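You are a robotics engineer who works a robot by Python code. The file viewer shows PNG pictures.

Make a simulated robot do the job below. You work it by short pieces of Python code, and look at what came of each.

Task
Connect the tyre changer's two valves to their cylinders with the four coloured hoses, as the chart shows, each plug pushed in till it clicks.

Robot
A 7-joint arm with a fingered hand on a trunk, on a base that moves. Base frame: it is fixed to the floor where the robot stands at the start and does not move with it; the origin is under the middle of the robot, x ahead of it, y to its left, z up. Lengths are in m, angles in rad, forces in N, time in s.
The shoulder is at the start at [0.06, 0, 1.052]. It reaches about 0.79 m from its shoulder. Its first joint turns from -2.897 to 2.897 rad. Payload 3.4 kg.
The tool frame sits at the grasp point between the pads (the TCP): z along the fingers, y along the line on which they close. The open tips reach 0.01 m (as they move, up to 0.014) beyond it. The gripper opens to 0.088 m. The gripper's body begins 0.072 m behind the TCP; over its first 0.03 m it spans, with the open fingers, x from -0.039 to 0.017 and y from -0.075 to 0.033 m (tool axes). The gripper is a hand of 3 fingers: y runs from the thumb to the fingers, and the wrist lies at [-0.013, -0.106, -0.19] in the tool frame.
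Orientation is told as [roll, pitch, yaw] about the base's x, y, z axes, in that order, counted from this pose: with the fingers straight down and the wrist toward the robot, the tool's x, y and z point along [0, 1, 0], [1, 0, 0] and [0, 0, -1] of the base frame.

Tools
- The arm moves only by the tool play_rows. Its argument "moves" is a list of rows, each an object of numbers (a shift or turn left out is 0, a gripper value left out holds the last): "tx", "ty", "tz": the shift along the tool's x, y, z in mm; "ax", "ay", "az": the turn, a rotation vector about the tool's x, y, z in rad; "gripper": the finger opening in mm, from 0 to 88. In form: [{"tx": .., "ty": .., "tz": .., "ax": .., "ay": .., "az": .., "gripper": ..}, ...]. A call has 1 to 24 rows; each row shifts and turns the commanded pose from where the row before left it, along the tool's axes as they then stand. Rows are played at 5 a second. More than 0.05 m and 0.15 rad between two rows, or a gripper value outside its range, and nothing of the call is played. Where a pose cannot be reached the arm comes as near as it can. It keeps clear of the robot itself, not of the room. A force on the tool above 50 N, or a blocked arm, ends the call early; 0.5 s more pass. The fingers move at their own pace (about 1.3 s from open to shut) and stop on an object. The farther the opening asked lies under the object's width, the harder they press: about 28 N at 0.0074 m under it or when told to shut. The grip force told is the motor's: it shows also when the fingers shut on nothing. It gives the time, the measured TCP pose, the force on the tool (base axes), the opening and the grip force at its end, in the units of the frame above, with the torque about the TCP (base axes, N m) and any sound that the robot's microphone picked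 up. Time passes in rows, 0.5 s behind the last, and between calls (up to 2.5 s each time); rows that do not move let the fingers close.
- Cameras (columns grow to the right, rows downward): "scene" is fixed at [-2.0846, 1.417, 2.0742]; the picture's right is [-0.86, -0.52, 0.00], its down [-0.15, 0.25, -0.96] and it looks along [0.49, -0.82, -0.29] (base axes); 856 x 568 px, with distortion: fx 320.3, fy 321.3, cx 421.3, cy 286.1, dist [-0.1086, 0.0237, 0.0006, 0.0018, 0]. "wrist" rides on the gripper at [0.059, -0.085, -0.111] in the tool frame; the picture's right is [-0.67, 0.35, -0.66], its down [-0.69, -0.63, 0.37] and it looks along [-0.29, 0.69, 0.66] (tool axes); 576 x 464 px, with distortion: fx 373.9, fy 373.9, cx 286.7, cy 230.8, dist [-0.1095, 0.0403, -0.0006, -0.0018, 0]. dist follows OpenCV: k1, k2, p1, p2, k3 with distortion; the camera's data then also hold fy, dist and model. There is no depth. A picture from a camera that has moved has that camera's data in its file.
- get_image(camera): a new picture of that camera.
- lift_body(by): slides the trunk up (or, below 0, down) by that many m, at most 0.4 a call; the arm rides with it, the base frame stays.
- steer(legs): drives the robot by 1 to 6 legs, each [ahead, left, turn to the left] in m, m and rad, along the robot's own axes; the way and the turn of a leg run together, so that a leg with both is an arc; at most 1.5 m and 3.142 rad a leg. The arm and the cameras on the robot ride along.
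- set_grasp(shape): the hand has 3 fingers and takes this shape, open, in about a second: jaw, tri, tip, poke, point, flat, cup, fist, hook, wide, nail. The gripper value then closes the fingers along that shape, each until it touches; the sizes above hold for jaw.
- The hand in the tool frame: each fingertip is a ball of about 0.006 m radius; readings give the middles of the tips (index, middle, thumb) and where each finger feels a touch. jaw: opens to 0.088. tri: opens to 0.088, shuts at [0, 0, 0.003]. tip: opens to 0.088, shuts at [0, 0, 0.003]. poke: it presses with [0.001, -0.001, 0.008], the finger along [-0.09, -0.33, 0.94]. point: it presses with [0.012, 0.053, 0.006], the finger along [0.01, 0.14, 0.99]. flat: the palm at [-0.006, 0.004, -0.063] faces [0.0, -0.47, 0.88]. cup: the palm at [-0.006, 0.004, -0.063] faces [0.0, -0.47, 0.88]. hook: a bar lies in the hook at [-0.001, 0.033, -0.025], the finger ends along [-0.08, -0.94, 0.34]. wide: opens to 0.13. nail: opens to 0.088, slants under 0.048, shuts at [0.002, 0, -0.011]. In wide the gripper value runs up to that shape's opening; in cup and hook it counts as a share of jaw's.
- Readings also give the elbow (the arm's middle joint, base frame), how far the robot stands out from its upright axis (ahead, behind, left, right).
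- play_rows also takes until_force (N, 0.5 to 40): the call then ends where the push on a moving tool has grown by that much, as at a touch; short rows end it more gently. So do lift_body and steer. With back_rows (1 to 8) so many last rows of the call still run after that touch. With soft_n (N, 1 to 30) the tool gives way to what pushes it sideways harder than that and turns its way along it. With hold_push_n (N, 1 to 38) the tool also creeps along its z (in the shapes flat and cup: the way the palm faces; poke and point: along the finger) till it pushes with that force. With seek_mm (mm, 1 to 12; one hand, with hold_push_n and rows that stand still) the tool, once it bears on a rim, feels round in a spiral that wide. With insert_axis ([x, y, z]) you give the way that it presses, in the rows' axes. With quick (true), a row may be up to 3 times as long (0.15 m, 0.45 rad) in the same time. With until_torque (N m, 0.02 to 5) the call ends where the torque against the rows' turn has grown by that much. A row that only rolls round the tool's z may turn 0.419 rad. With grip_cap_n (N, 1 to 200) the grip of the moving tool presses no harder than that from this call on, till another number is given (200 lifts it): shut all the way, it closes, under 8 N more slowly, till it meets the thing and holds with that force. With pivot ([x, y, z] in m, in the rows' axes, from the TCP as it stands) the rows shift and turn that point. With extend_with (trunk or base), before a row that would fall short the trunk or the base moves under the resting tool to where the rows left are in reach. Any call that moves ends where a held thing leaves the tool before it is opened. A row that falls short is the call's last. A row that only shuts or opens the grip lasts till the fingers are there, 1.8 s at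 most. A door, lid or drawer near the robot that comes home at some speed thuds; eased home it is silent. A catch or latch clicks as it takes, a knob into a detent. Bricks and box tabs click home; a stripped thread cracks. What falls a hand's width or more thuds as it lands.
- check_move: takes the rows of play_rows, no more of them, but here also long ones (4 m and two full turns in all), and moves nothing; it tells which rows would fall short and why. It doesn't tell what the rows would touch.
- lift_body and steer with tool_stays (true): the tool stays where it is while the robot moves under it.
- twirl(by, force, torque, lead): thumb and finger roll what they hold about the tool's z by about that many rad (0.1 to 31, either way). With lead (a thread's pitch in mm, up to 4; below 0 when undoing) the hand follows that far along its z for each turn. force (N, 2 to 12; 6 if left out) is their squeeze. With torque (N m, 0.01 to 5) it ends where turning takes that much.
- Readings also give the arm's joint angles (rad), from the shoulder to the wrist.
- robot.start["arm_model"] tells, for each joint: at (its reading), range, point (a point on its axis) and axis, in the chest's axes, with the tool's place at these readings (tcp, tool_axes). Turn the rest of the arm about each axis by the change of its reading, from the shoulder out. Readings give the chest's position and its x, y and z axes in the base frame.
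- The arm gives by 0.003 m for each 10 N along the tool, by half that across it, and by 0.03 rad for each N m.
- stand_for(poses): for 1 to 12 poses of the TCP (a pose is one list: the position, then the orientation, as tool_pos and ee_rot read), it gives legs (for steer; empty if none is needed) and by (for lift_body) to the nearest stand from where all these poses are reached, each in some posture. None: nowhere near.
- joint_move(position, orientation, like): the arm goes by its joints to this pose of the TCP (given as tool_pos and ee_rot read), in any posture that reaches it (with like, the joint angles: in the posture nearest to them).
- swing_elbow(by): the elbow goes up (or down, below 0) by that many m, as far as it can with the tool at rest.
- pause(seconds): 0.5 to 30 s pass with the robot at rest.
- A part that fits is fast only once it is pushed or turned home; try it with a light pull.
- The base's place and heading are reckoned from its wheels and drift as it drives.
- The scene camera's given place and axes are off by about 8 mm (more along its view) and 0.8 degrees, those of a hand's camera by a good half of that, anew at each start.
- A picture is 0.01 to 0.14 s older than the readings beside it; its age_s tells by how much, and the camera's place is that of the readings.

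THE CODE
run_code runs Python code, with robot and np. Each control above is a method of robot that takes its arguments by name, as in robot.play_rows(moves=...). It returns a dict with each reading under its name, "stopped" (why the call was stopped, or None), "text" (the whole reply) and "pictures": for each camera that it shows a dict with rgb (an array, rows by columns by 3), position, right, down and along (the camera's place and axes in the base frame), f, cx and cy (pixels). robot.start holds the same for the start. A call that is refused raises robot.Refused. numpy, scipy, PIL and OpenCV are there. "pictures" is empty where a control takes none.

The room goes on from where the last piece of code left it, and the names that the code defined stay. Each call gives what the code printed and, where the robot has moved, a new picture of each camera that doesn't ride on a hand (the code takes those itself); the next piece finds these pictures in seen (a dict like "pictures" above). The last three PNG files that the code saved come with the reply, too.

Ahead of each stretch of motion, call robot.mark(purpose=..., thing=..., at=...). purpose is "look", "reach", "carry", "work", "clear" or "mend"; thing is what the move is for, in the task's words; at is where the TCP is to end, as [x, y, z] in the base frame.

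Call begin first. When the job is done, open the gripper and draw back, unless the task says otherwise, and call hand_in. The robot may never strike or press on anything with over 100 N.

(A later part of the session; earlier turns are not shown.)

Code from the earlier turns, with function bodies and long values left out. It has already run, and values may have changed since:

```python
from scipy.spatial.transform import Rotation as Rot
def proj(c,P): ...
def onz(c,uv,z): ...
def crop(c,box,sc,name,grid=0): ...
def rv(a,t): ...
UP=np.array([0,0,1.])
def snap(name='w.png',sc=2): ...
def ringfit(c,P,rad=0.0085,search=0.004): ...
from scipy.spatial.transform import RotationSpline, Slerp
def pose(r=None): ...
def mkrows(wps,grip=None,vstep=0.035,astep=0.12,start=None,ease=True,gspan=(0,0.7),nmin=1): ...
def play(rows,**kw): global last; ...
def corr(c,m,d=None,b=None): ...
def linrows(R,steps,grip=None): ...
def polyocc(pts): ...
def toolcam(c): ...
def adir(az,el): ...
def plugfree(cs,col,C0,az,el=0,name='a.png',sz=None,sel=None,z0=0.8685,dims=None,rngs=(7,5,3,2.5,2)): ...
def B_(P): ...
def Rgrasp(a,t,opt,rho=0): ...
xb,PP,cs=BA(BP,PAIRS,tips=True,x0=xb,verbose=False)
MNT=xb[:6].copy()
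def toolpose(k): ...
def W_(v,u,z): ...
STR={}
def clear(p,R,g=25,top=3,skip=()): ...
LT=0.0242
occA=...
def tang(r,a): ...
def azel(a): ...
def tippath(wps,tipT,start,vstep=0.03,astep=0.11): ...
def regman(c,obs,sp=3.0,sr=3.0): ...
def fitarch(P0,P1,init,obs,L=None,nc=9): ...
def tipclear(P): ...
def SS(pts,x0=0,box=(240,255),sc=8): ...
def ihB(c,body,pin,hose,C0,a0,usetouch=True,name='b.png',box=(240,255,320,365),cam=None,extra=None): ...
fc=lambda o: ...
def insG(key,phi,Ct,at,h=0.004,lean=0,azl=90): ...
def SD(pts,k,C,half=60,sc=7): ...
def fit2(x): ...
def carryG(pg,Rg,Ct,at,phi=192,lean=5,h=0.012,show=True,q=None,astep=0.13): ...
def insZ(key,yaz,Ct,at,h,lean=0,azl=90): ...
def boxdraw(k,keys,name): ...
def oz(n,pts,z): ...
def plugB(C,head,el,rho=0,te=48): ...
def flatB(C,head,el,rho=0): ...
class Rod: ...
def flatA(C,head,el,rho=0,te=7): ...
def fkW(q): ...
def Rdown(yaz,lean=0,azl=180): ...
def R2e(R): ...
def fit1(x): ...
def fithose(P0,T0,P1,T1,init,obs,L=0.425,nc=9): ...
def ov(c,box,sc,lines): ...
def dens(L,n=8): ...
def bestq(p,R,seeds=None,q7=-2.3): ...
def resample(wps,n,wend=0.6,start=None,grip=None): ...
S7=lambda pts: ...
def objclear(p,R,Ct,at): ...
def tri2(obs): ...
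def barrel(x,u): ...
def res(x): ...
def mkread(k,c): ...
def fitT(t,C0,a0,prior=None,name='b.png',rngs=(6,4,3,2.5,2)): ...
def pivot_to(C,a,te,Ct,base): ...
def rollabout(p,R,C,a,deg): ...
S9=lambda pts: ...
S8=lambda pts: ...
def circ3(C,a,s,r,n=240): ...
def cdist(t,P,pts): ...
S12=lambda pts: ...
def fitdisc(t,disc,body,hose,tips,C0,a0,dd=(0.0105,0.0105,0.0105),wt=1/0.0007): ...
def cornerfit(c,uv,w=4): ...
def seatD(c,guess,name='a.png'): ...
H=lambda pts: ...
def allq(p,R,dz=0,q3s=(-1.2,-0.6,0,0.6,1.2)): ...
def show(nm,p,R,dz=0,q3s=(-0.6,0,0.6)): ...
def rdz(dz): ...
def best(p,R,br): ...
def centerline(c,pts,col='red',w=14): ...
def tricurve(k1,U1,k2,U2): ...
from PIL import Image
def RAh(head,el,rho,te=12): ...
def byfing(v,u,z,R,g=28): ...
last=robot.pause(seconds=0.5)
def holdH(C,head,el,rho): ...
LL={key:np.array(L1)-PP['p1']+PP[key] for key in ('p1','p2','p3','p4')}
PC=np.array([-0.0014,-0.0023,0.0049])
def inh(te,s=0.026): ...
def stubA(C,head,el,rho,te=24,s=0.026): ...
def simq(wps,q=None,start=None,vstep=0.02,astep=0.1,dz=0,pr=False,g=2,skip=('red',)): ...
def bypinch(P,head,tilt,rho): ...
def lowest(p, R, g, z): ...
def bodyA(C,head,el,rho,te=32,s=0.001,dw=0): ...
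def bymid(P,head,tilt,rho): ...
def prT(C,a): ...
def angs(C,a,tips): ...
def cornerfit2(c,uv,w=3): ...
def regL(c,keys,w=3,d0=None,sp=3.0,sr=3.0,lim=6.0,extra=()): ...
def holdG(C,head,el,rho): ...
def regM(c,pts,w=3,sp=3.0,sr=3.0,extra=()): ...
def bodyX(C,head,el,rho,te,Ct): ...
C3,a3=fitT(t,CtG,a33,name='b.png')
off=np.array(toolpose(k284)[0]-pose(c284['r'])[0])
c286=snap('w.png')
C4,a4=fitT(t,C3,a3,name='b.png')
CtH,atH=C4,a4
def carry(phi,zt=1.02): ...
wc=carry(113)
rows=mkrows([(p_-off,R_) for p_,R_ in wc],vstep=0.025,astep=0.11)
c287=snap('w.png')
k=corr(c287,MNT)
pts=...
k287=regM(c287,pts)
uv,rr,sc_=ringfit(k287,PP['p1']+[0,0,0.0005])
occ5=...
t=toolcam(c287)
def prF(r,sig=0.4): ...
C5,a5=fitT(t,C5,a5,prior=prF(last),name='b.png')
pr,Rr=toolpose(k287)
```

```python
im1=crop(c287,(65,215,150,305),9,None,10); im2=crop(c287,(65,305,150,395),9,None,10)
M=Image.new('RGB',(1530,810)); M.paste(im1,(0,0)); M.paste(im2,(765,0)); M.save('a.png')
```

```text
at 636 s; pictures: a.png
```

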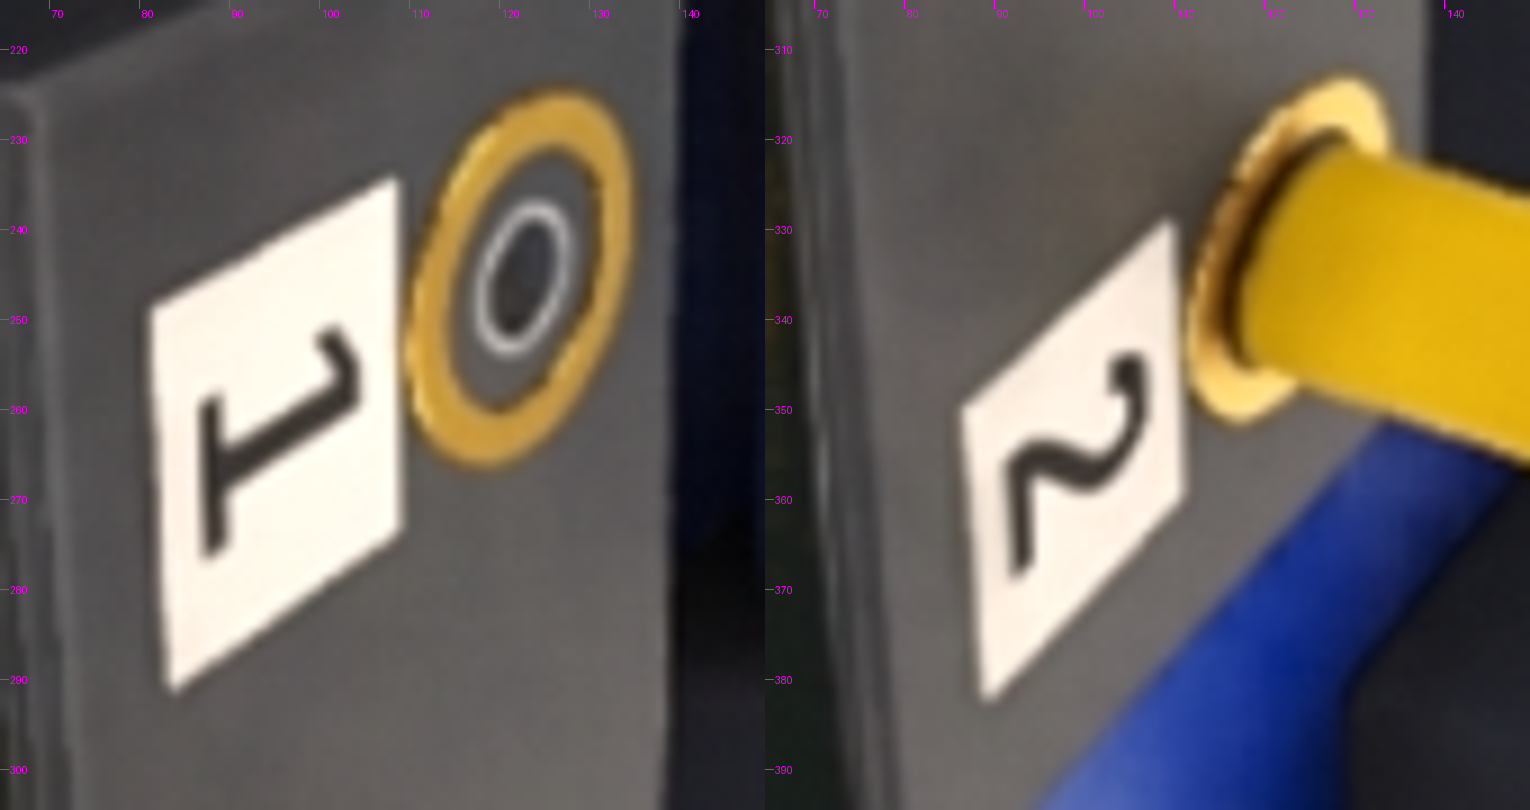

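```python
u1=SS([(150,310),(397,173),(403,532),(171,697)],0,(65,215),9); u2=SS([(960,406),(1172,213),(1186,497),(986,707)],765,(65,305),9); uh=SS([(523,277)],0,(65,215),9)[0]
obs=[(LL['p1'][i],cornerfit(c287,np.array(u1[i]),3),0.5) for i in range(4)]+[(LL['p2'][i],cornerfit(c287,np.array(u2[i]),3),0.5) for i in range(4)]+[(PP['p1']+[0,0,0.0003],uh,0.4)]
k287=regman(c287,obs)
pr,Rr=toolpose(k287); print('tip',B_(pr+Rr@(C5+LT*a5)-PP['p1'])*1e3,azel(Rr@a5))
toRead=mkread(k287,c287); PHI=103
w=insG('p1',PHI,C5,a5,h=0.008); wm=insG('p1',PHI+3,C5,a5,h=0.03); wm=(wm[0]+W_(-0.004,0,0),wm[1])
simq([wm,w],start=(pr,Rr),vstep=0.014,astep=0.06)
rows=mkrows([toRead(*wm),toRead(*w)],vstep=0.014,astep=0.06); print(len(rows))
```

```text
d [ 0.4 -1.7 -1.1  1.2 -0.4  2.6] res [-0.2  1.1 -0.2 -0.3 -0.3 -0.1 -0.8  1.   0.4 -0.   0.6 -2.2 -0.  -0.6 -0.8  0.8  1.1 -0.1] tool-read [-0.6 -2.3 -0.5]
tip [-14.7  -0.6  56.8] (-48, -86)
 n 6 min|q6| 0.28 maxdq 0.06 err 0.0 [ 1.55 -0.86  1.78  1.9  -0.2   0.38  0.31]
6
at 636 s; pictures: none, as the robot has not moved
```

```python
robot.mark(purpose='carry',thing='red hose: second plug to valve port 1',at=[float(x) for x in mkrows.path[-1][0]])
play(rows)
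c288=snap('w.png')
t=toolcam(c288); t['occ']=occ5; upT=pose()[1].T@UP
C6,a6=fitT(t,C5,a5,prior=prF(last),name='b.png'); angs(C6,a6,last['fingertips']); print(azel(pose()[1]@a6)); print(tang(last,a6))
crop(c288,(150,230,290,350),8,'a.png',10)
```

```text
stopped None
time_s 637.3
tool_pos [0.8608, 0.0963, 0.9387]
ee_rot [-0.819, -0.098, 0.504]
contact_force [0.0, -0.5, -0.6]
moment [0.01, 0.04, 0.01]
finger_gap 0.0057
grasp_force 21.8
fingertips [[0.0044, 0.01, 0.004], [-0.008, 0.0081, 0.0023], [0.0025, -0.0108, 0.0019]]
joint angles [1.536, -0.862, 1.772, 1.904, -0.197, 0.391, 0.311]
elbow [0.407, 0.0727, 1.1568]
   touch: [[0.0046, 0.0056, 0.004], [-0.0071, 0.0049, 0.0008], [0.002, -0.0068, 0.0016]]
   joints allow a turn about the tool's z of: [2.269, -2.269]
   robot x, y, heading: [0.3829, -0.1507, 0.276]
   chest position: [0.3774, -0.1467, 0.9941]
C [-0.6 -0.5  2.5] a [0.601 0.016 0.799] te 53.1 err 0.26
index s 4.3 y 10.5 w 3.1 h -3.6
middle s -4.5 y 8.7 w -5.8 h 6.4
thumb s 1.2 y -10.3 w 2.8 h -2.8
(-44, -78)
[2, 27, -3]
at 637 s; pictures: scene, w.png, b.png, a.png
```

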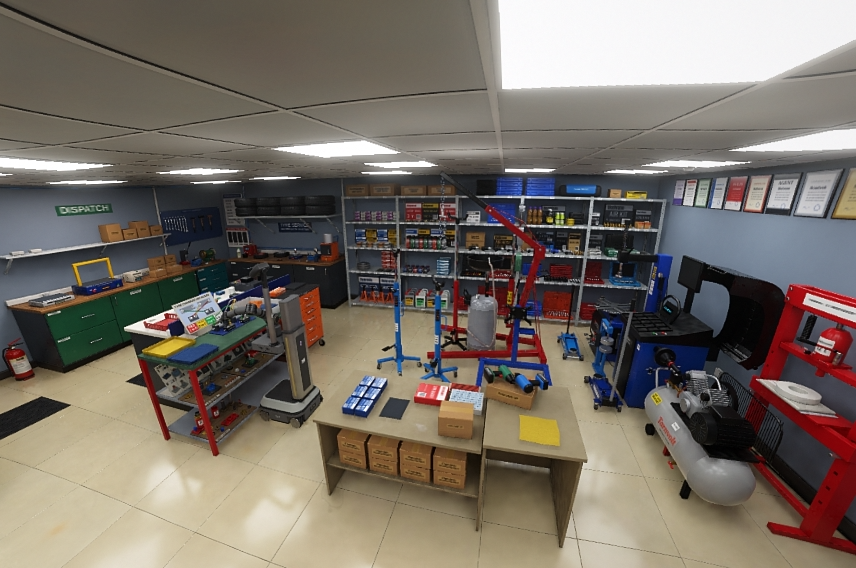

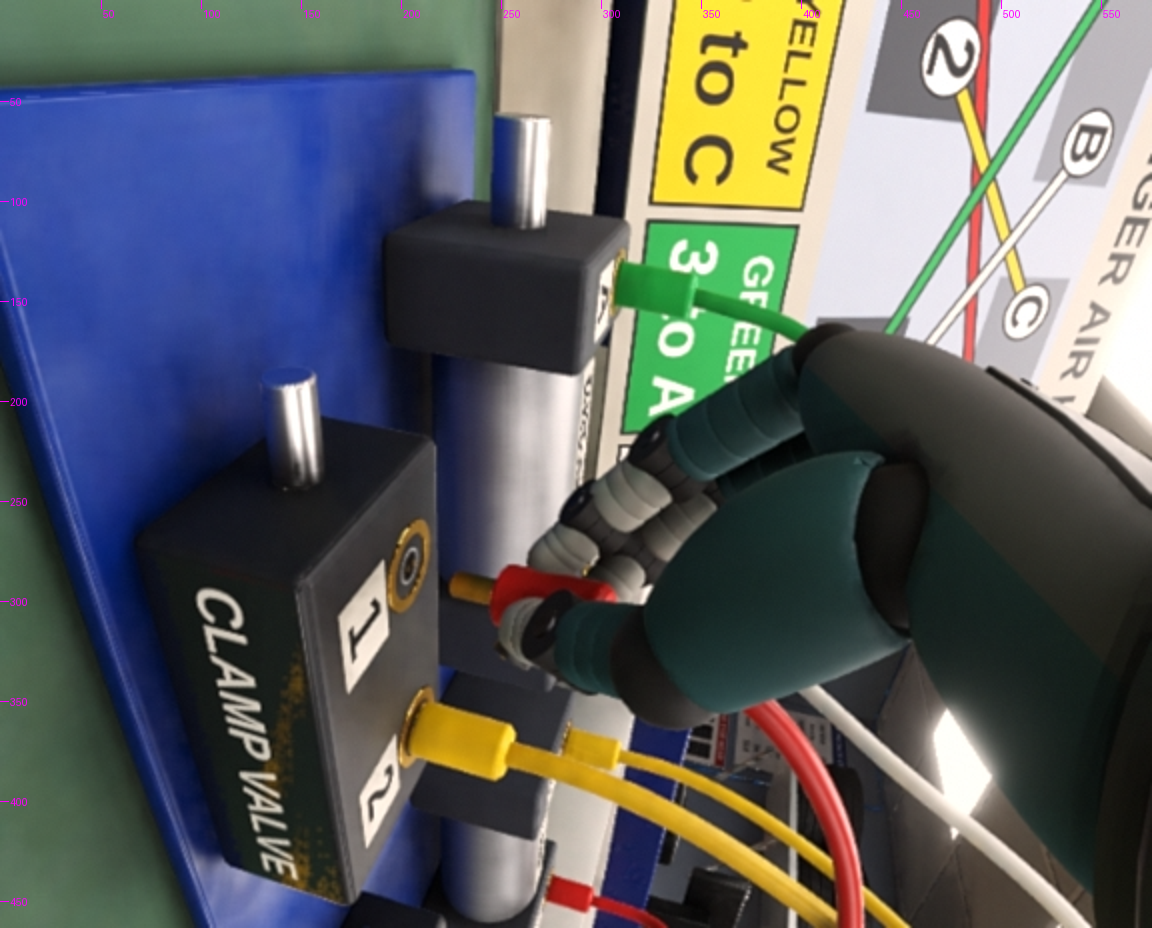

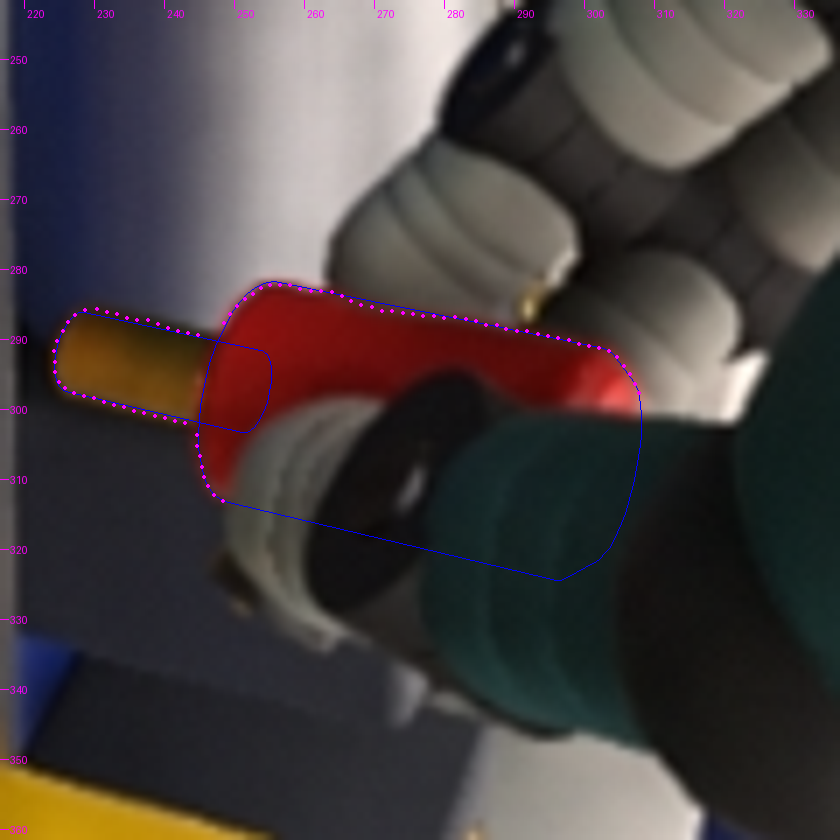

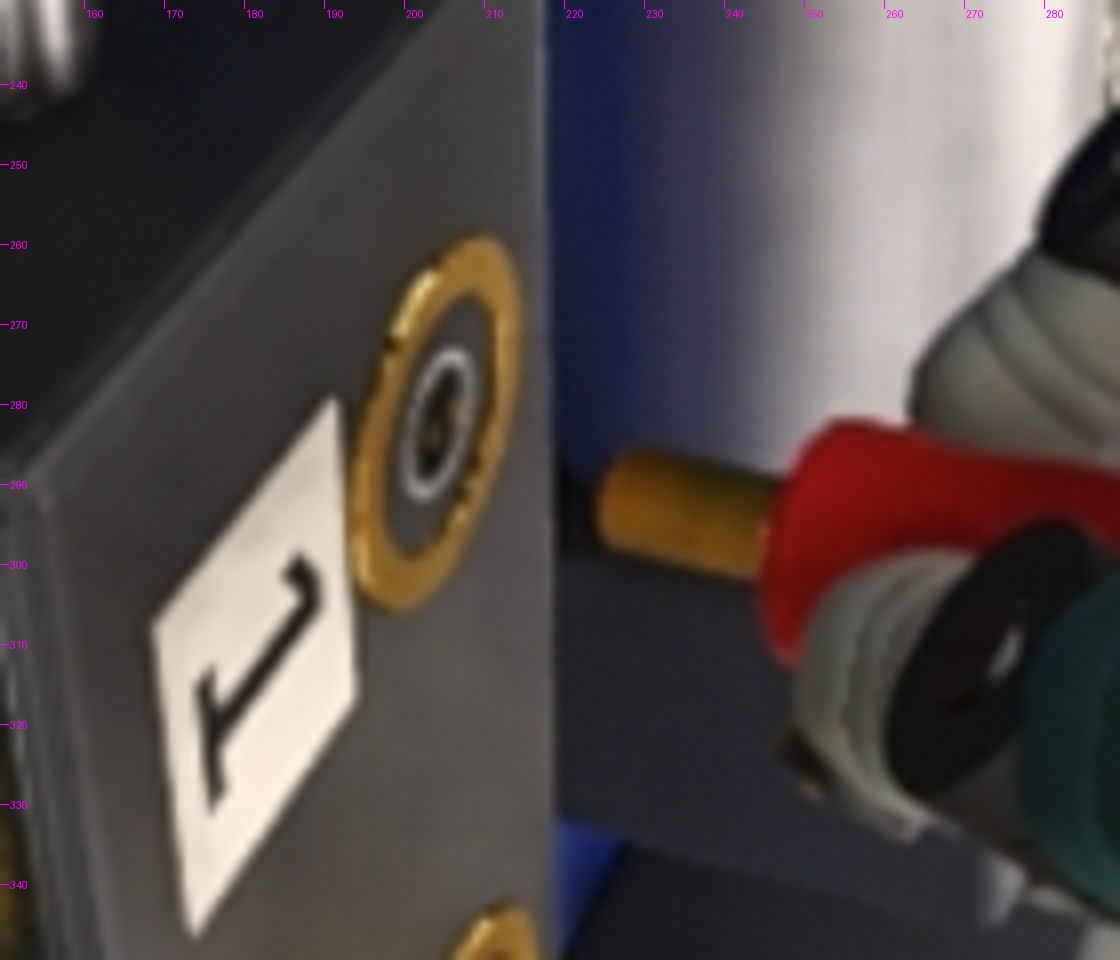

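```python
u1=SS([(152,627),(334,393),(358,703),(195,943)],0,(150,230),8); uh=SS([(438,424)],0,(150,230),8)[0]
obs=[(LL['p1'][i],cornerfit(c288,np.array(u1[i]),3),0.5) for i in range(4)]+[(PP['p1']+[0,0,0.0003],uh,0.4)]
k0=regman(c288,obs)
for i in (0,2,3):
    u0=proj(k0,LL['p2'][i]); u=cornerfit(c288,u0,3); print(u0.round(1),u.round(1)); obs.append((LL['p2'][i],u,0.8))
k288=regman(c288,obs)
pr,Rr=toolpose(k288)
t=toolcam(c288); t['occ']=occ5
for a0 in (a5,a6,np.array([0.66,-0.05,0.75])):
  for pf in (None,prF(last)):
    C_,a_=fitT(t,C6,a0,prior=pf,name=None); print('   tip',(B_(pr+Rr@(C_+LT*a_)-PP['p1'])*1e3).round(1),azel(Rr@a_))
print('view az',azel(PP['p1']-k288['position']))
```

```text
d [-2.1  0.2  0.1  0.8  0.2  0.3] res [ 0.6  0.5 -0.1 -0.1 -0.6 -0.6 -0.6  0.2  0.6 -0.2] tool-read [-1.7 -0.4  2. ]
[179.5 396.2] [179.3 398. ]
[199.3 391.4] [199.3 391.4]
[182.8 422.5] [182.7 423.6]
d [-1.3 -0.4 -0.3  0.9 -0.2  1. ] res [ 0.4  0.6 -0.1 -0.3 -0.6 -0.3 -0.8  0.9  0.8 -0.4  0.1 -1.4  0.   0.7  0.  -0.4] tool-read [-1.  -1.1  1.6]
C [-0.4 -0.8  2.2] a [0.6   0.018 0.799] te 53.1 err 0.251
   tip [ 0.6 -2.8 10.7] (-43, -78)
C [-0.6 -0.5  2.5] a [0.601 0.016 0.799] te 53.0 err 0.257
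   tip [ 0.9 -3.1 10.6] (-43, -78)
C [-0.2 -1.2  1.6] a [0.592 0.027 0.805] te 53.7 err 0.247
   tip [ 0.3 -2.5 10.9] (-43, -77)
C [-0.6 -0.5  2.5] a [0.601 0.015 0.799] te 53.1 err 0.256
   tip [ 0.9 -3.1 10.6] (-44, -78)
C [-0.2 -1.2  1.6] a [0.594 0.025 0.804] te 53.5 err 0.251
   tip [ 0.2 -2.5 10.9] (-43, -77)
C [-0.6 -0.5  2.5] a [0.599 0.016 0.8  ] te 53.2 err 0.26
   tip [ 0.9 -3.1 10.6] (-44, -78)
view az (-41, -3)
at 637 s; pictures: none, as the robot has not moved
```

```python
toRead=mkread(k288,c288)
def straighten(Rr,Ct,at,h,dxy=(0,0),over=0.0):
    a=Rr@at; ax=np.cross(a,-UP); s=np.linalg.norm(ax); Rn=rv(ax/s,np.arcsin(s)+np.radians(over))@Rr
    return PP['p1']+W_(dxy[0],dxy[1],h)-Rn@(Ct+LT*at),Rn
w=straighten(Rr,C6,a6,0.003)
simq([w,(w[0]-0.015*UP,w[1])],start=(pr,Rr),vstep=0.004,astep=0.06); print(fc(clear(w[0]-0.015*UP,w[1],7,3,('red',))))
tipT=C6+LT*a6; wr=toRead(*w)
rows,path=tippath([(wr[0]+wr[1]@tipT,wr[1])],tipT,pose(),vstep=0.005,astep=0.08); print(len(rows))
robot.mark(purpose='work',thing='red hose: plug into valve port 1',at=[float(x) for x in wr[0]-0.015*UP])
play(rows)
c289=snap(None)
t=toolcam(c289); t['occ']=occ5; upT=pose()[1].T@UP
C7,a7=fitT(t,C6,a6,prior=prF(last),name='b.png'); angs(C7,a7,last['fingertips']); print(azel(pose()[1]@a7)); print(tang(last,a7))
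crop(c289,(160,240,300,360),8,'a.png',10)
```

```text
n 10 min|q6| 0.39 maxdq 0.05 err 0.0 [ 1.72 -0.67  1.95  1.85 -0.14  0.44  0.17]
[(2.5, 'V12', 'index'), (19.5, 'cylAB', 'index'), (24.0, 'sp12', 'index')]
5
stopped None
time_s 638.7
tool_pos [0.8648, 0.0962, 0.9341]
ee_rot [-0.647, 0.021, 0.497]
contact_force [0.3, 0.3, 0.4]
moment [0.05, 0.02, -0.01]
finger_gap 0.0056
grasp_force 22.0
fingertips [[0.0054, 0.0089, 0.0044], [-0.0084, 0.0092, 0.0034], [-0.0006, -0.0101, 0.0019]]
joint angles [1.717, -0.644, 1.934, 1.819, -0.148, 0.485, 0.148]
elbow [0.4461, 0.0414, 1.1981]
   touch: [[0.0042, 0.0051, 0.0042], [-0.0068, 0.006, 0.0021], [-0.0005, -0.0077, 0.0024]]
   joints allow a turn about the tool's z of: [2.094, -2.094]
   robot x, y, heading: [0.3829, -0.1507, 0.276]
   chest position: [0.3776, -0.1468, 0.994]
C [-2.1  0.1  3.1] a [ 0.594 -0.085  0.8  ] te 53.4 err 0.364
index s 4.7 y 9.3 w 5.2 h -5.7
middle s -4.3 y 8.8 w -5.3 h 3.4
thumb s 0.8 y -10.1 w 1.9 h 0.3
(-163, -84)
[-13, 33, -5]
at 639 s; pictures: scene, b.png, a.png
```

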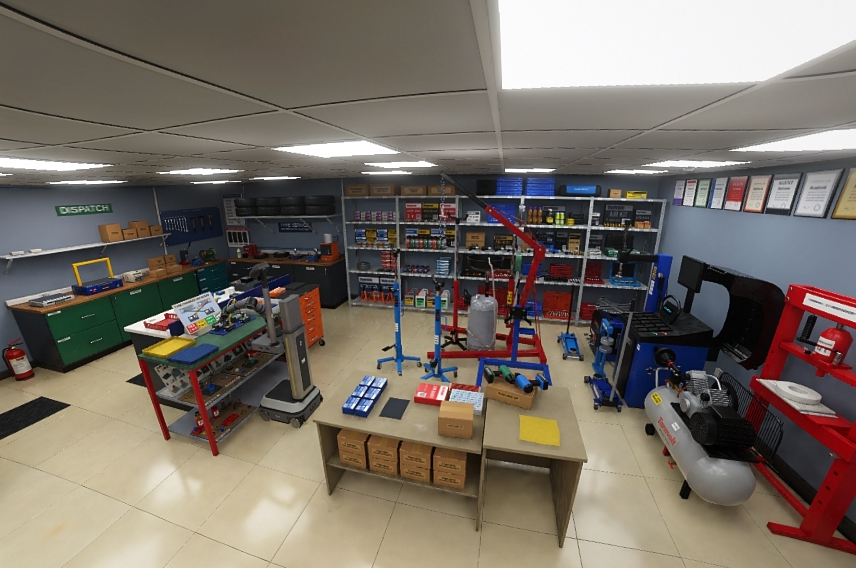

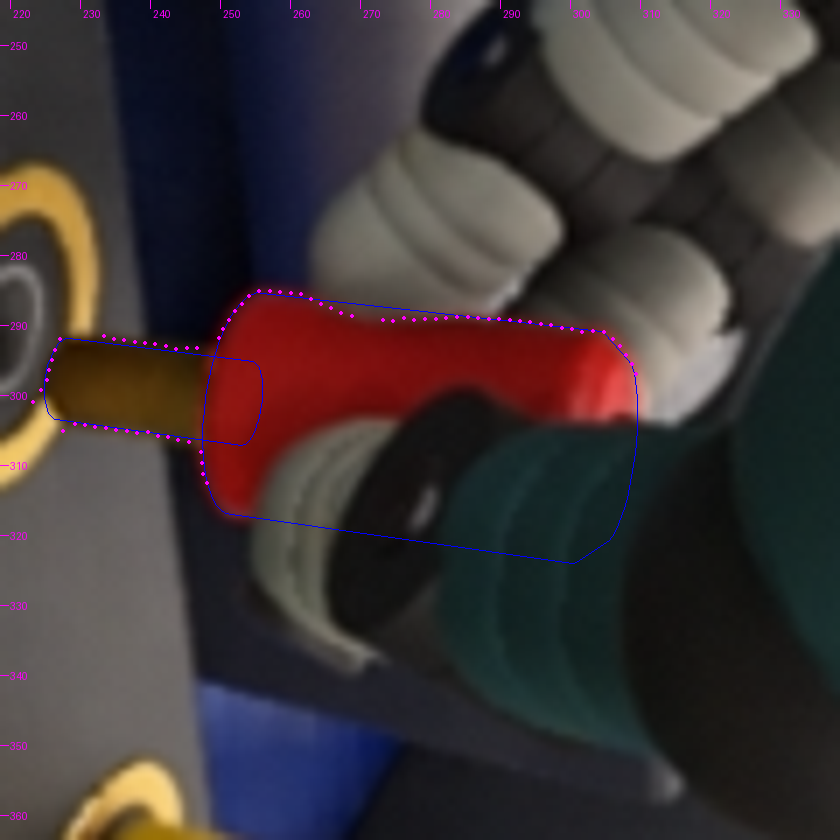

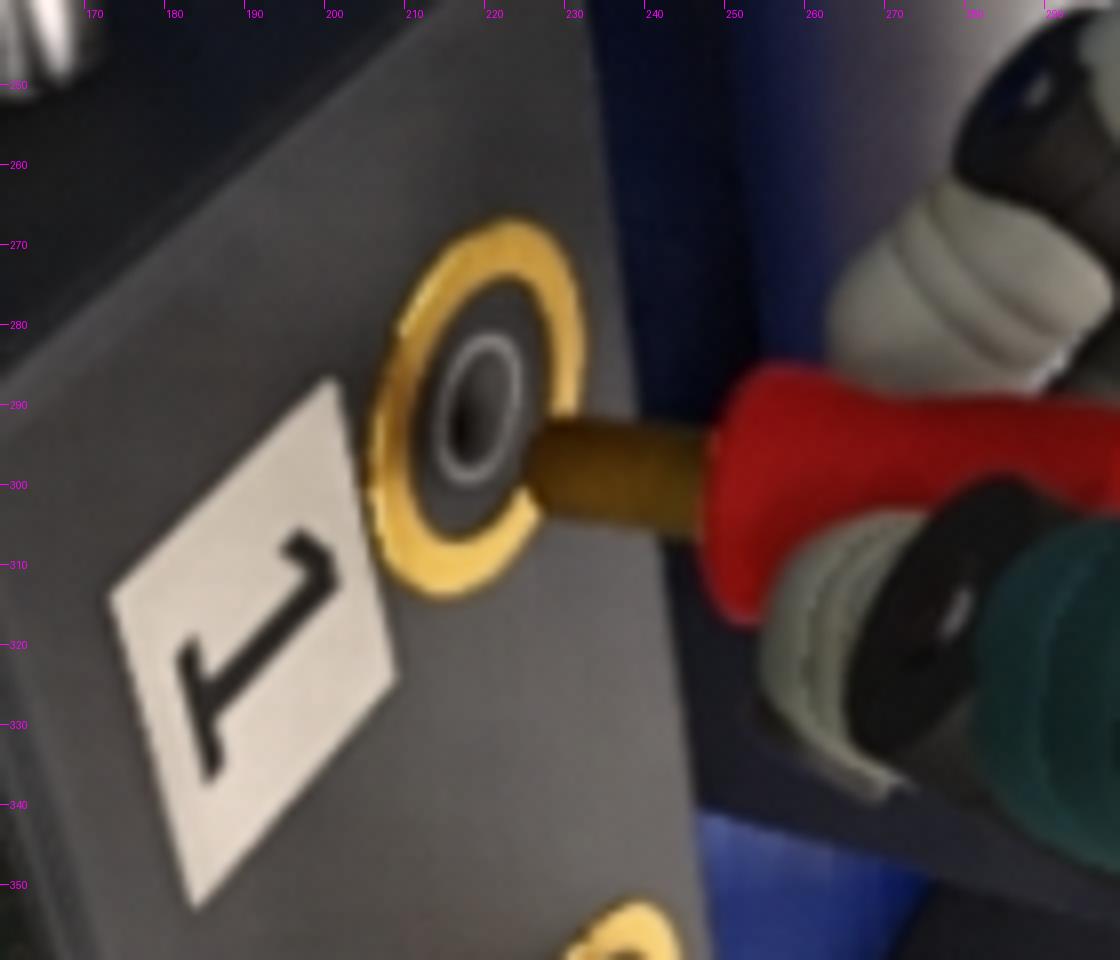

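```python
u1=SS([(107,596),(332,374),(400,679),(194,913)],0,(160,240),8); uh=SS([(479,409)],0,(160,240),8)[0]
obs=[(LL['p1'][i],cornerfit(c289,np.array(u1[i]),3),0.5) for i in range(4)]+[(PP['p1']+[0,0,0.0003],uh,0.3)]
k0=regman(c289,obs)
for i in (0,3):
    u0=proj(k0,LL['p2'][i]); u=cornerfit(c289,u0,3); print(u0.round(1),u.round(1)); obs.append((LL['p2'][i],u,0.8))
k289=regman(c289,obs)
pr,Rr=toolpose(k289)
oa=polyocc([(253,318),(256,307),(265,302),(276,302),(285,297),(295,303),(320,303),(330,275),(360,240),(576,240),(576,464),(300,464),(290,345),(250,340)]); ob=polyocc([(263,270),(290,270),(283,292),(263,292)])
print(type(oa))
t=toolcam(c289); t['occ']=(oa|ob) if isinstance(oa,np.ndarray) else (lambda u:oa(u)|ob(u))
for pf in (None,prF(last)):
    C7,a7=fitT(t,C7,a7,prior=pf,name='b.png'); print('   tip',(B_(pr+Rr@(C7+LT*a7)-PP['p1'])*1e3).round(1),azel(Rr@a7))
angs(C7,a7,last['fingertips'])
```

```text
d [-2.5 -0.1 -0.4  0.5  0.7  0.1] res [ 0.8  0.4 -0.3 -0.3 -0.8 -0.3 -0.3  0.4  0.3 -0.2] tool-read [-1.8 -0.1  0.8]
[197.5 404.4] [197.8 405.6]
[204.8 431.8] [205.4 432.8]
d [-1.9 -0.6 -0.8  1.6  0.3  0.5] res [ 0.5  0.5 -0.3 -0.5 -0.6 -0.  -0.4  1.   0.7 -0.3 -0.2 -0.7 -0.5 -0.4] tool-read [-1.3 -0.6  0.3]
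<class 'numpy.ndarray'>
C [-1.3 -1.2  1.3] a [ 0.579 -0.06   0.813] te 54.5 err 0.244
   tip [-1.8 -1.1  5.5] (-149, -85)
C [-2.   0.1  3.1] a [ 0.591 -0.081  0.802] te 53.6 err 0.288
   tip [-0.8 -2.2  4.5] (-162, -84)
index s 4.8 y 9.2 w 5.2 h -5.7
middle s -4.2 y 8.8 w -5.3 h 3.4
thumb s 0.7 y -10.2 w 1.9 h 0.3
at 639 s; pictures: b.png
```

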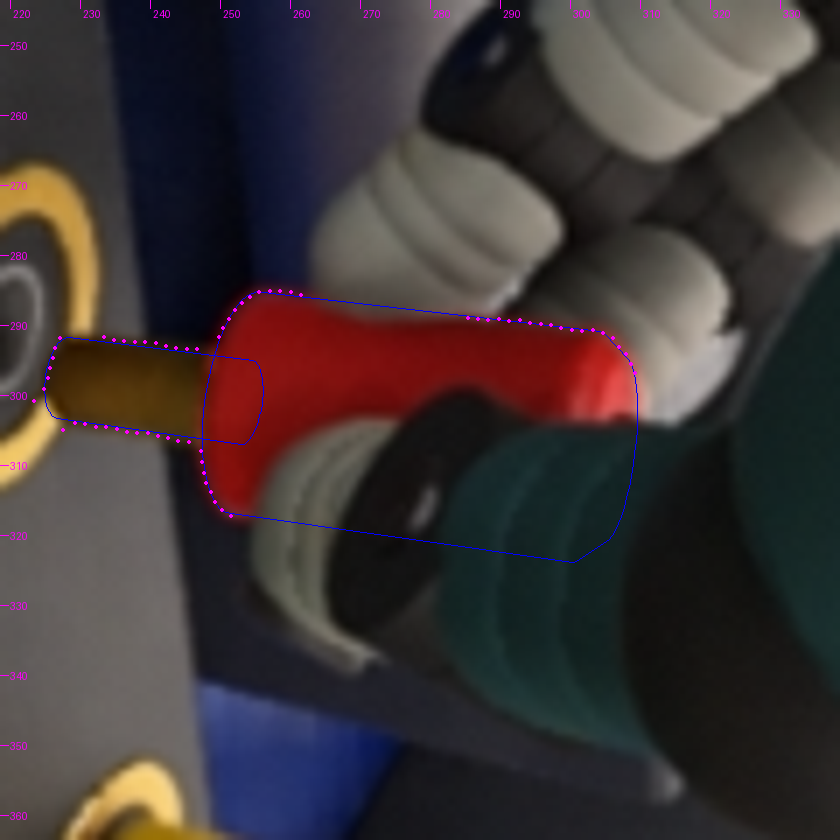

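```python
toRead=mkread(k289,c289)
C7=C7+np.array([0.00015,-0.0003,-0.0004]); tipT=C7+LT*a7
w=straighten(Rr,C7,a7,0.0022,over=-1.0); wr=toRead(*w)
rows,path=tippath([(wr[0]+wr[1]@tipT,wr[1])],tipT,pose(),vstep=0.003,astep=0.05); print(len(rows))
rows+=linrows(wr[1],[[0,0,-0.0012]]+[[0,0,-0.0015]]*4)
play(rows,until_force=4.5)
c290=snap(None); print(B_(pose()[0]-wr[0])*1e3)
crop(c290,(170,240,310,360),8,'a.png',10)
```

```text
4
stopped stopped in row 4: the held thing left the tool; the commanded pose is now the measured one
time_s 642.5
tool_pos [0.864, 0.0977, 0.9315]
ee_rot [-0.646, -0.016, 0.498]
contact_force [0.1, 0.2, 0.0]
moment [0.0, 0.02, -0.02]
finger_gap 0.0001
grasp_force 12.9
fingertips [[0.0045, 0.0046, 0.0038], [-0.0095, 0.0033, 0.0033], [-0.0008, -0.0053, 0.0021]]
joint angles [1.679, -0.663, 1.901, 1.854, -0.15, 0.436, 0.187]
elbow [0.4398, 0.0428, 1.1916]
   joints allow a turn about the tool's z of: [2.094, -2.094]
   robot x, y, heading: [0.3829, -0.1507, 0.276]
   chest position: [0.3775, -0.1467, 0.9941]
   stopped in row 4: the held thing left the tool; the commanded pose is now the measured one
[ 0.5  0.4 -0.2]
at 642 s; pictures: scene, a.png
```

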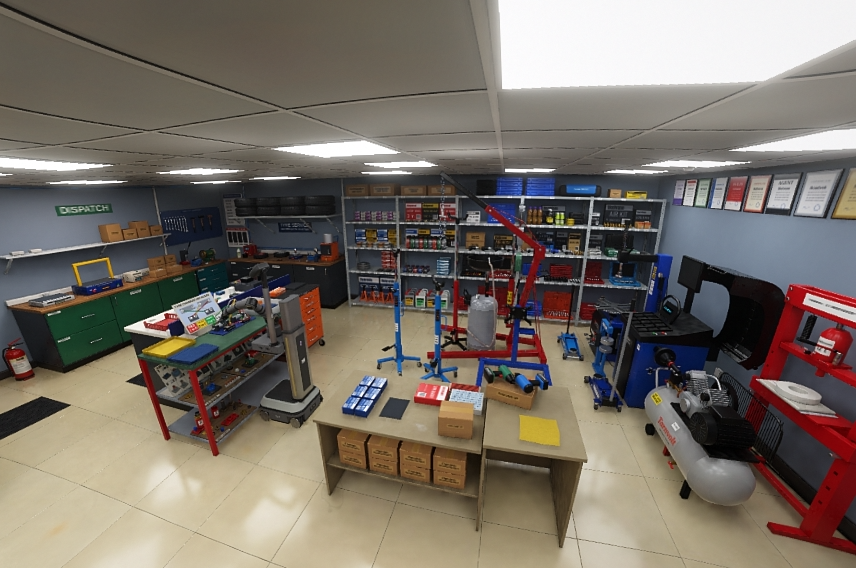

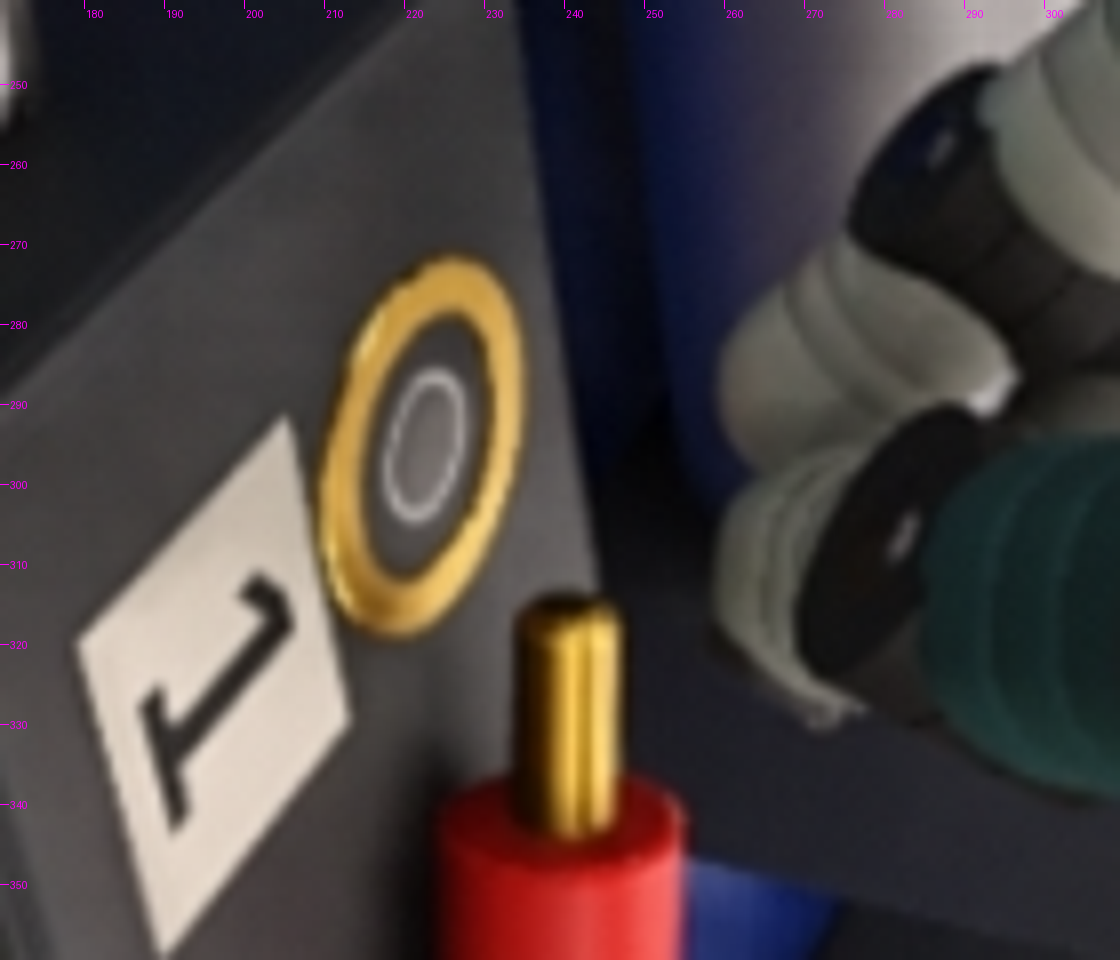

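```python
c291=snap('w.png')
g=robot.get_image(camera='scene'); cs=g['pictures']['scene']; crop(cs,(195,285,285,350),12,'s.png',10)
```

```text
at 642 s; pictures: w.png, s.png
```

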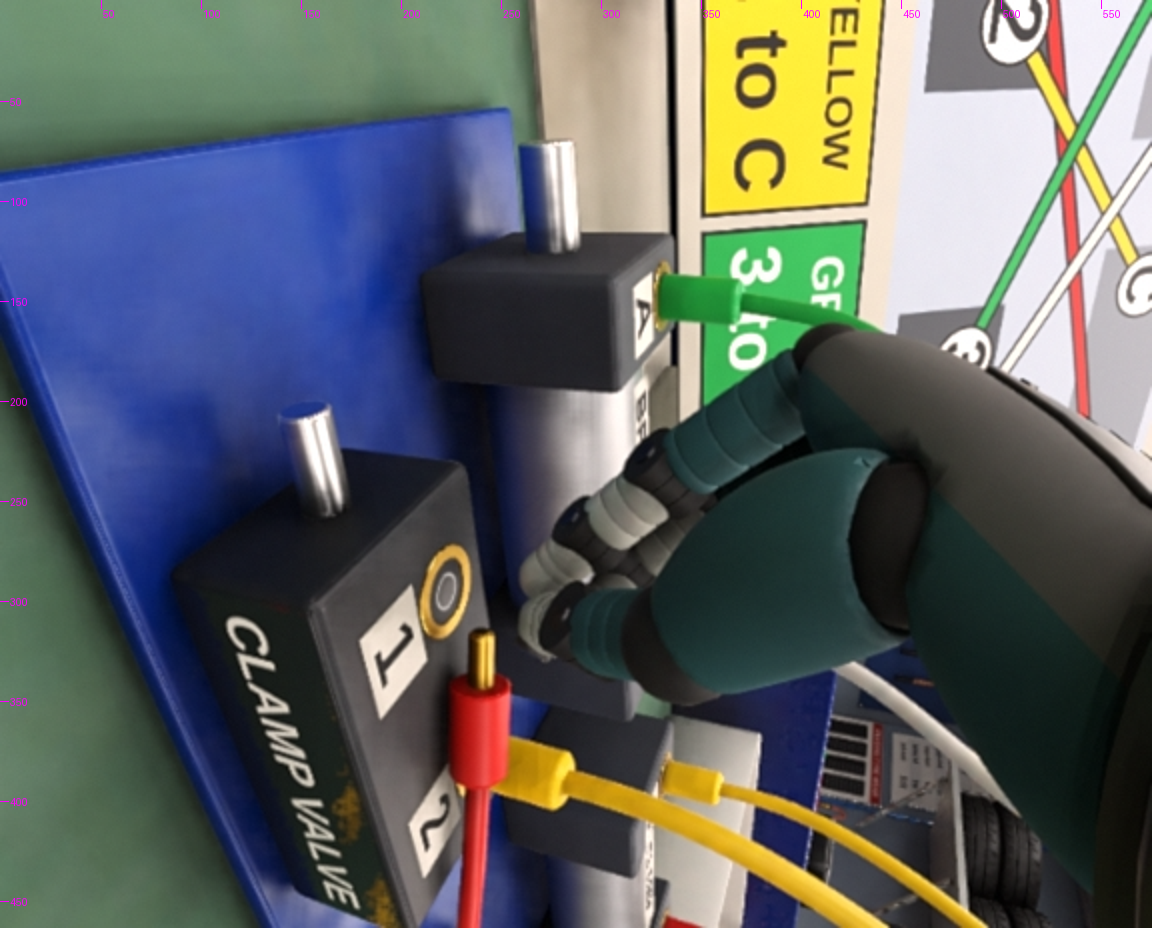

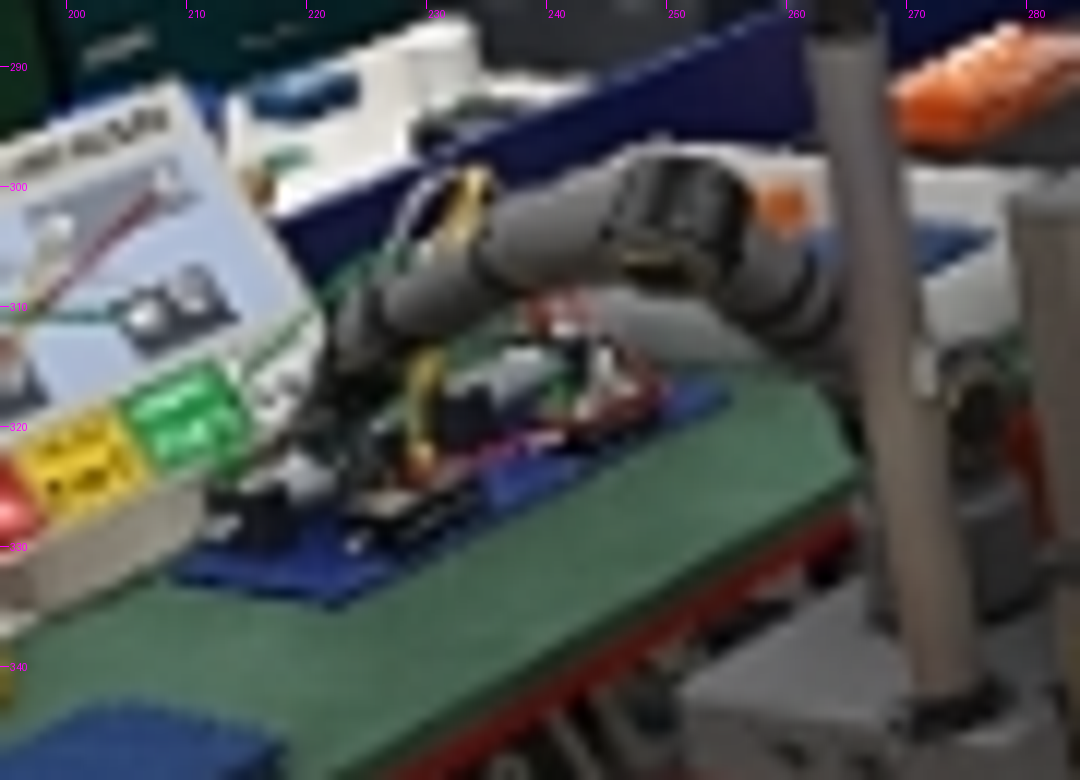

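```python
u1=SS([(76,643),(288,412),(353,720),(163,962)],0,(170,240),8); uh=SS([(425,444)],0,(170,240),8)[0]
obs=[(LL['p1'][i],cornerfit(c291,np.array(u1[i]),3),0.5) for i in range(4)]+[(PP['p1']+[0,0,0.0003],uh,0.3)]
k0=regman(c291,obs)
for i in (0,3):
    u0=proj(k0,LL['p2'][i]); u=cornerfit(c291,u0,3); print(u0.round(1),u.round(1)); obs.append((LL['p2'][i],u,0.8))
k291=regman(c291,obs)
C0=onz(k291,(240,366),0.9116); print(B_(C0))
for sz in (None,0.0005):
    CN,azN,elN=plugfree(k291,'red',C0,96,0,sz=sz,z0=0.9116); aN=adir(azN,elN); print(B_(CN),azN-16,elN,B_(CN+LT*aN))
for uv in ((238,400),(236.5,430),(235,460)):
    print([B_(onz(k291,uv,z)) for z in (0.908,0.911,0.914)])
```

```text
d [-2.  -0.4 -0.4  0.7  0.2  0.5] res [ 0.3  0.8 -0.1 -0.2 -0.8 -0.7 -0.4  0.1  0.5 -0.1] tool-read [-1.4 -0.9  1.3]
[203.6 410.6] [203.8 411.6]
[211. 438.] [211.7 438.6]
d [-1.6 -0.8 -0.7  1.8 -0.1  0.7] res [ 0.1  1.  -0.  -0.3 -0.6 -0.5 -0.4  0.6  0.8 -0.2 -0.1 -0.7 -0.6 -0.1] tool-read [-1.  -1.3  0.9]
[ 0.8496 -0.184   0.9116]
plug [0.8653 0.0592 0.9126] az 91.2 el 2.2 err 0.273 []
[ 0.8481 -0.1816  0.9126] 75.2016333625706 2.157559589239025 [ 0.8543 -0.1583  0.9135]
plug [0.8667 0.0582 0.9119] az 89.4 el 1.3 err 0.285 []
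[ 0.8491 -0.1829  0.9119] 73.42950423000408 1.302219745586034 [ 0.856  -0.1597  0.9124]
[array([ 0.8479, -0.2078,  0.908 ]), array([ 0.8438, -0.2016,  0.911 ]), array([ 0.8396, -0.1954,  0.914 ])]
[array([ 0.8416, -0.2238,  0.908 ]), array([ 0.8377, -0.217 ,  0.911 ]), array([ 0.8338, -0.2101,  0.914 ])]
[array([ 0.835 , -0.2405,  0.908 ]), array([ 0.8314, -0.233 ,  0.911 ]), array([ 0.8278, -0.2255,  0.914 ])]
at 642 s; pictures: a.png
```

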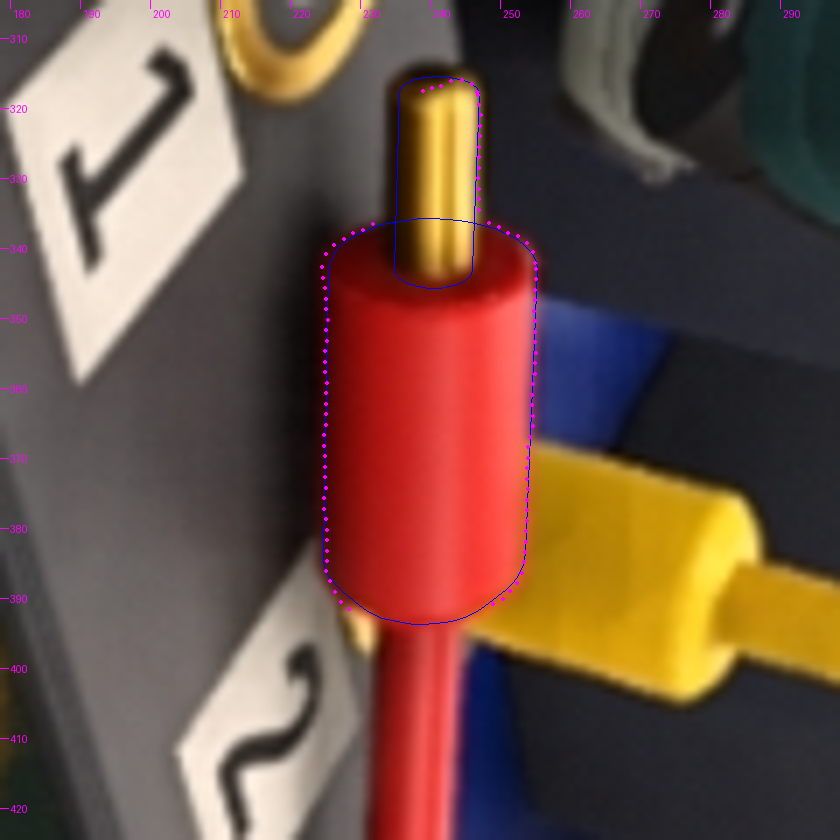

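```python
CN,aN=W_(0.8485,-0.1822,0.9122),adir(74.5+16,1.8)
STR['red']=(np.array([CN+LT*aN,CN,CN-0.037*aN,W_(0.831,-0.245,0.909),W_(0.822,-0.29,0.908),W_(0.818,-0.35,0.907),W_(0.815,-0.42,0.905)]),0.003)
pr,Rr=toolpose(k291)
def hp(P,head,tilt,rho): 
    R=Rgrasp(adir(head+16,0),tilt,'A',rho); return W_(*P)-R@PC,R
for tilt,rho in ((5,15),(12,18),(15,25),(8,28),(0,5),(5,-5)):
    w3=hp((0.831,-0.245,0.932),77,tilt,rho); w4=hp((0.831,-0.245,0.9095),77,tilt,rho); w5=hp((0.822,-0.284,0.9105),80,tilt,rho)
    S_=Slerp([0,1],Rot.from_matrix([Rr,w3[1]]))
    ws=[(W_(0.825,-0.15,0.955),S_(0.15).as_matrix()),(W_(0.795,-0.19,0.957),S_(0.55).as_matrix()),(W_(0.805,-0.24,0.948),S_(0.93).as_matrix()),w3,w4,w5]
    print(tilt,rho,end=''); q=simq(ws,start=(pr,Rr),vstep=0.02,astep=0.1)
    print('    ',min(clear(p_,R_,22,1,('red',))[0] for p_,R_ in mkrows.path),fc(clear(*w4,22,3,('red',))),fc(clear(*w5,4,3,('red',))))
    w6=bodyX((0.8365,-0.2235,0.9115),76,0,3,20,np.array([-0.0008,0,0.0025])); simq([w6],q=q,start=w5); 
print(fc(clear(*w6,20,5,('red',))))
```

```text
5 15 n 16 min|q6| 0.0 maxdq 0.34 err 0.0 [ 2.18 -0.02  2.04  2.3  -0.62 -0.1   0.7 ]
     (np.float64(-12.1), 'green', 'palm') [(2.7, 'green', 'palm'), (12.1, 'V12', 'thumb'), (22.3, 'yellow', 'indexP')] [(-0.7, 'green', 'palm'), (18.1, 'sp34', 'middle'), (25.4, 'V34', 'middle')]
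 n 6 min|q6| 0.09 maxdq 0.61 err 0.0 [ 2.36 -0.16  2.24  2.15 -1.99 -0.3   2.41]
12 18 n 16 min|q6| 0.02 maxdq 0.35 err 0.0 [ 0.27  0.02  0.05  2.34 -0.85 -0.28  0.93]
     (np.float64(-10.1), 'green', 'palm') [(5.0, 'green', 'palm'), (12.3, 'V12', 'thumb'), (30.9, 'yellow', 'indexP')] [(6.0, 'green', 'palm'), (17.5, 'sp34', 'middle'), (25.1, 'V34', 'middle')]
 n 6 min|q6| 0.16 maxdq 0.48 err 0.0 [ 0.14  0.1   0.07  2.15 -2.29 -0.21  2.64]
15 25 n 17 min|q6| 0.01 maxdq 0.23 err 0.0 [ 0.55  0.04  0.29  2.42 -0.63 -0.48  0.68]
     (np.float64(0.6), 'green', 'palm') [(12.3, 'V12', 'thumb'), (13.1, 'green', 'palm'), (29.2, 'plate', 'thumb')] [(15.3, 'green', 'indexP'), (18.2, 'sp34', 'middle'), (25.4, 'V34', 'middle')]
 n 6 min|q6| 0.15 maxdq 0.67 err 0.0 [ 0.38  0.11  0.32  2.15 -2.38 -0.19  2.72]
8 28 n 16 min|q6| 0.05 maxdq 0.5 err 0.0 [ 1.66  0.29  1.53  2.46  0.11 -0.47 -0.26]
     (np.float64(3.8), 'green', 'palm') [(11.9, 'V12', 'thumb'), (16.6, 'green', 'palm'), (28.1, 'yellow', 'indexP')] [(18.1, 'green', 'palm'), (19.9, 'sp34', 'middle'), (26.0, 'V34', 'middle')]
 n 7 min|q6| 0.02 maxdq 0.22 err 0.0 [ 0.93  0.16  0.89  2.15  0.35  0.15 -0.06]
0 5 n 15 min|q6| 0.21 maxdq 0.45 err 0.0 [ 2.33 -0.1   2.21  2.15  0.09  0.21  0.01]
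     (np.float64(-18.1), 'green', 'palm') [(-4.6, 'green', 'palm'), (12.5, 'V12', 'thumb'), (18.7, 'yellow', 'indexP')] [(-14.1, 'green', 'palm'), (17.1, 'sp34', 'middle'), (25.2, 'V34', 'middle')]
 n 6 min|q6| 0.21 maxdq 0.21 err 0.0 [ 2.66 -0.12  2.57  2.15  1.04  0.26 -0.65]
5 -5 n 16 min|q6| 0.44 maxdq 0.38 err 0.0 [ 1.23  0.35  1.22  1.99 -0.59  0.52  0.52]
     (np.float64(-27.4), 'green', 'palm') [(-18.7, 'green', 'palm'), (13.9, 'V12', 'thumb'), (24.6, 'yellow', 'palm')] [(-22.0, 'green', 'palm'), (14.7, 'sp34', 'middle'), (23.8, 'V34', 'middle')]
 n 6 min|q6| 0.16 maxdq 0.08 err 0.0 [ 1.24  0.28  1.25  2.15 -0.5   0.16  0.71]
[(-0.8, 'green', 'palm'), (0.2, 'V12', 'thumb'), (9.6, 'y2plug', 'index'), (17.7, 'yellow', 'index'), (32.3, 'plate', 'middle')]
at 642 s; pictures: none, as the robot has not moved
```

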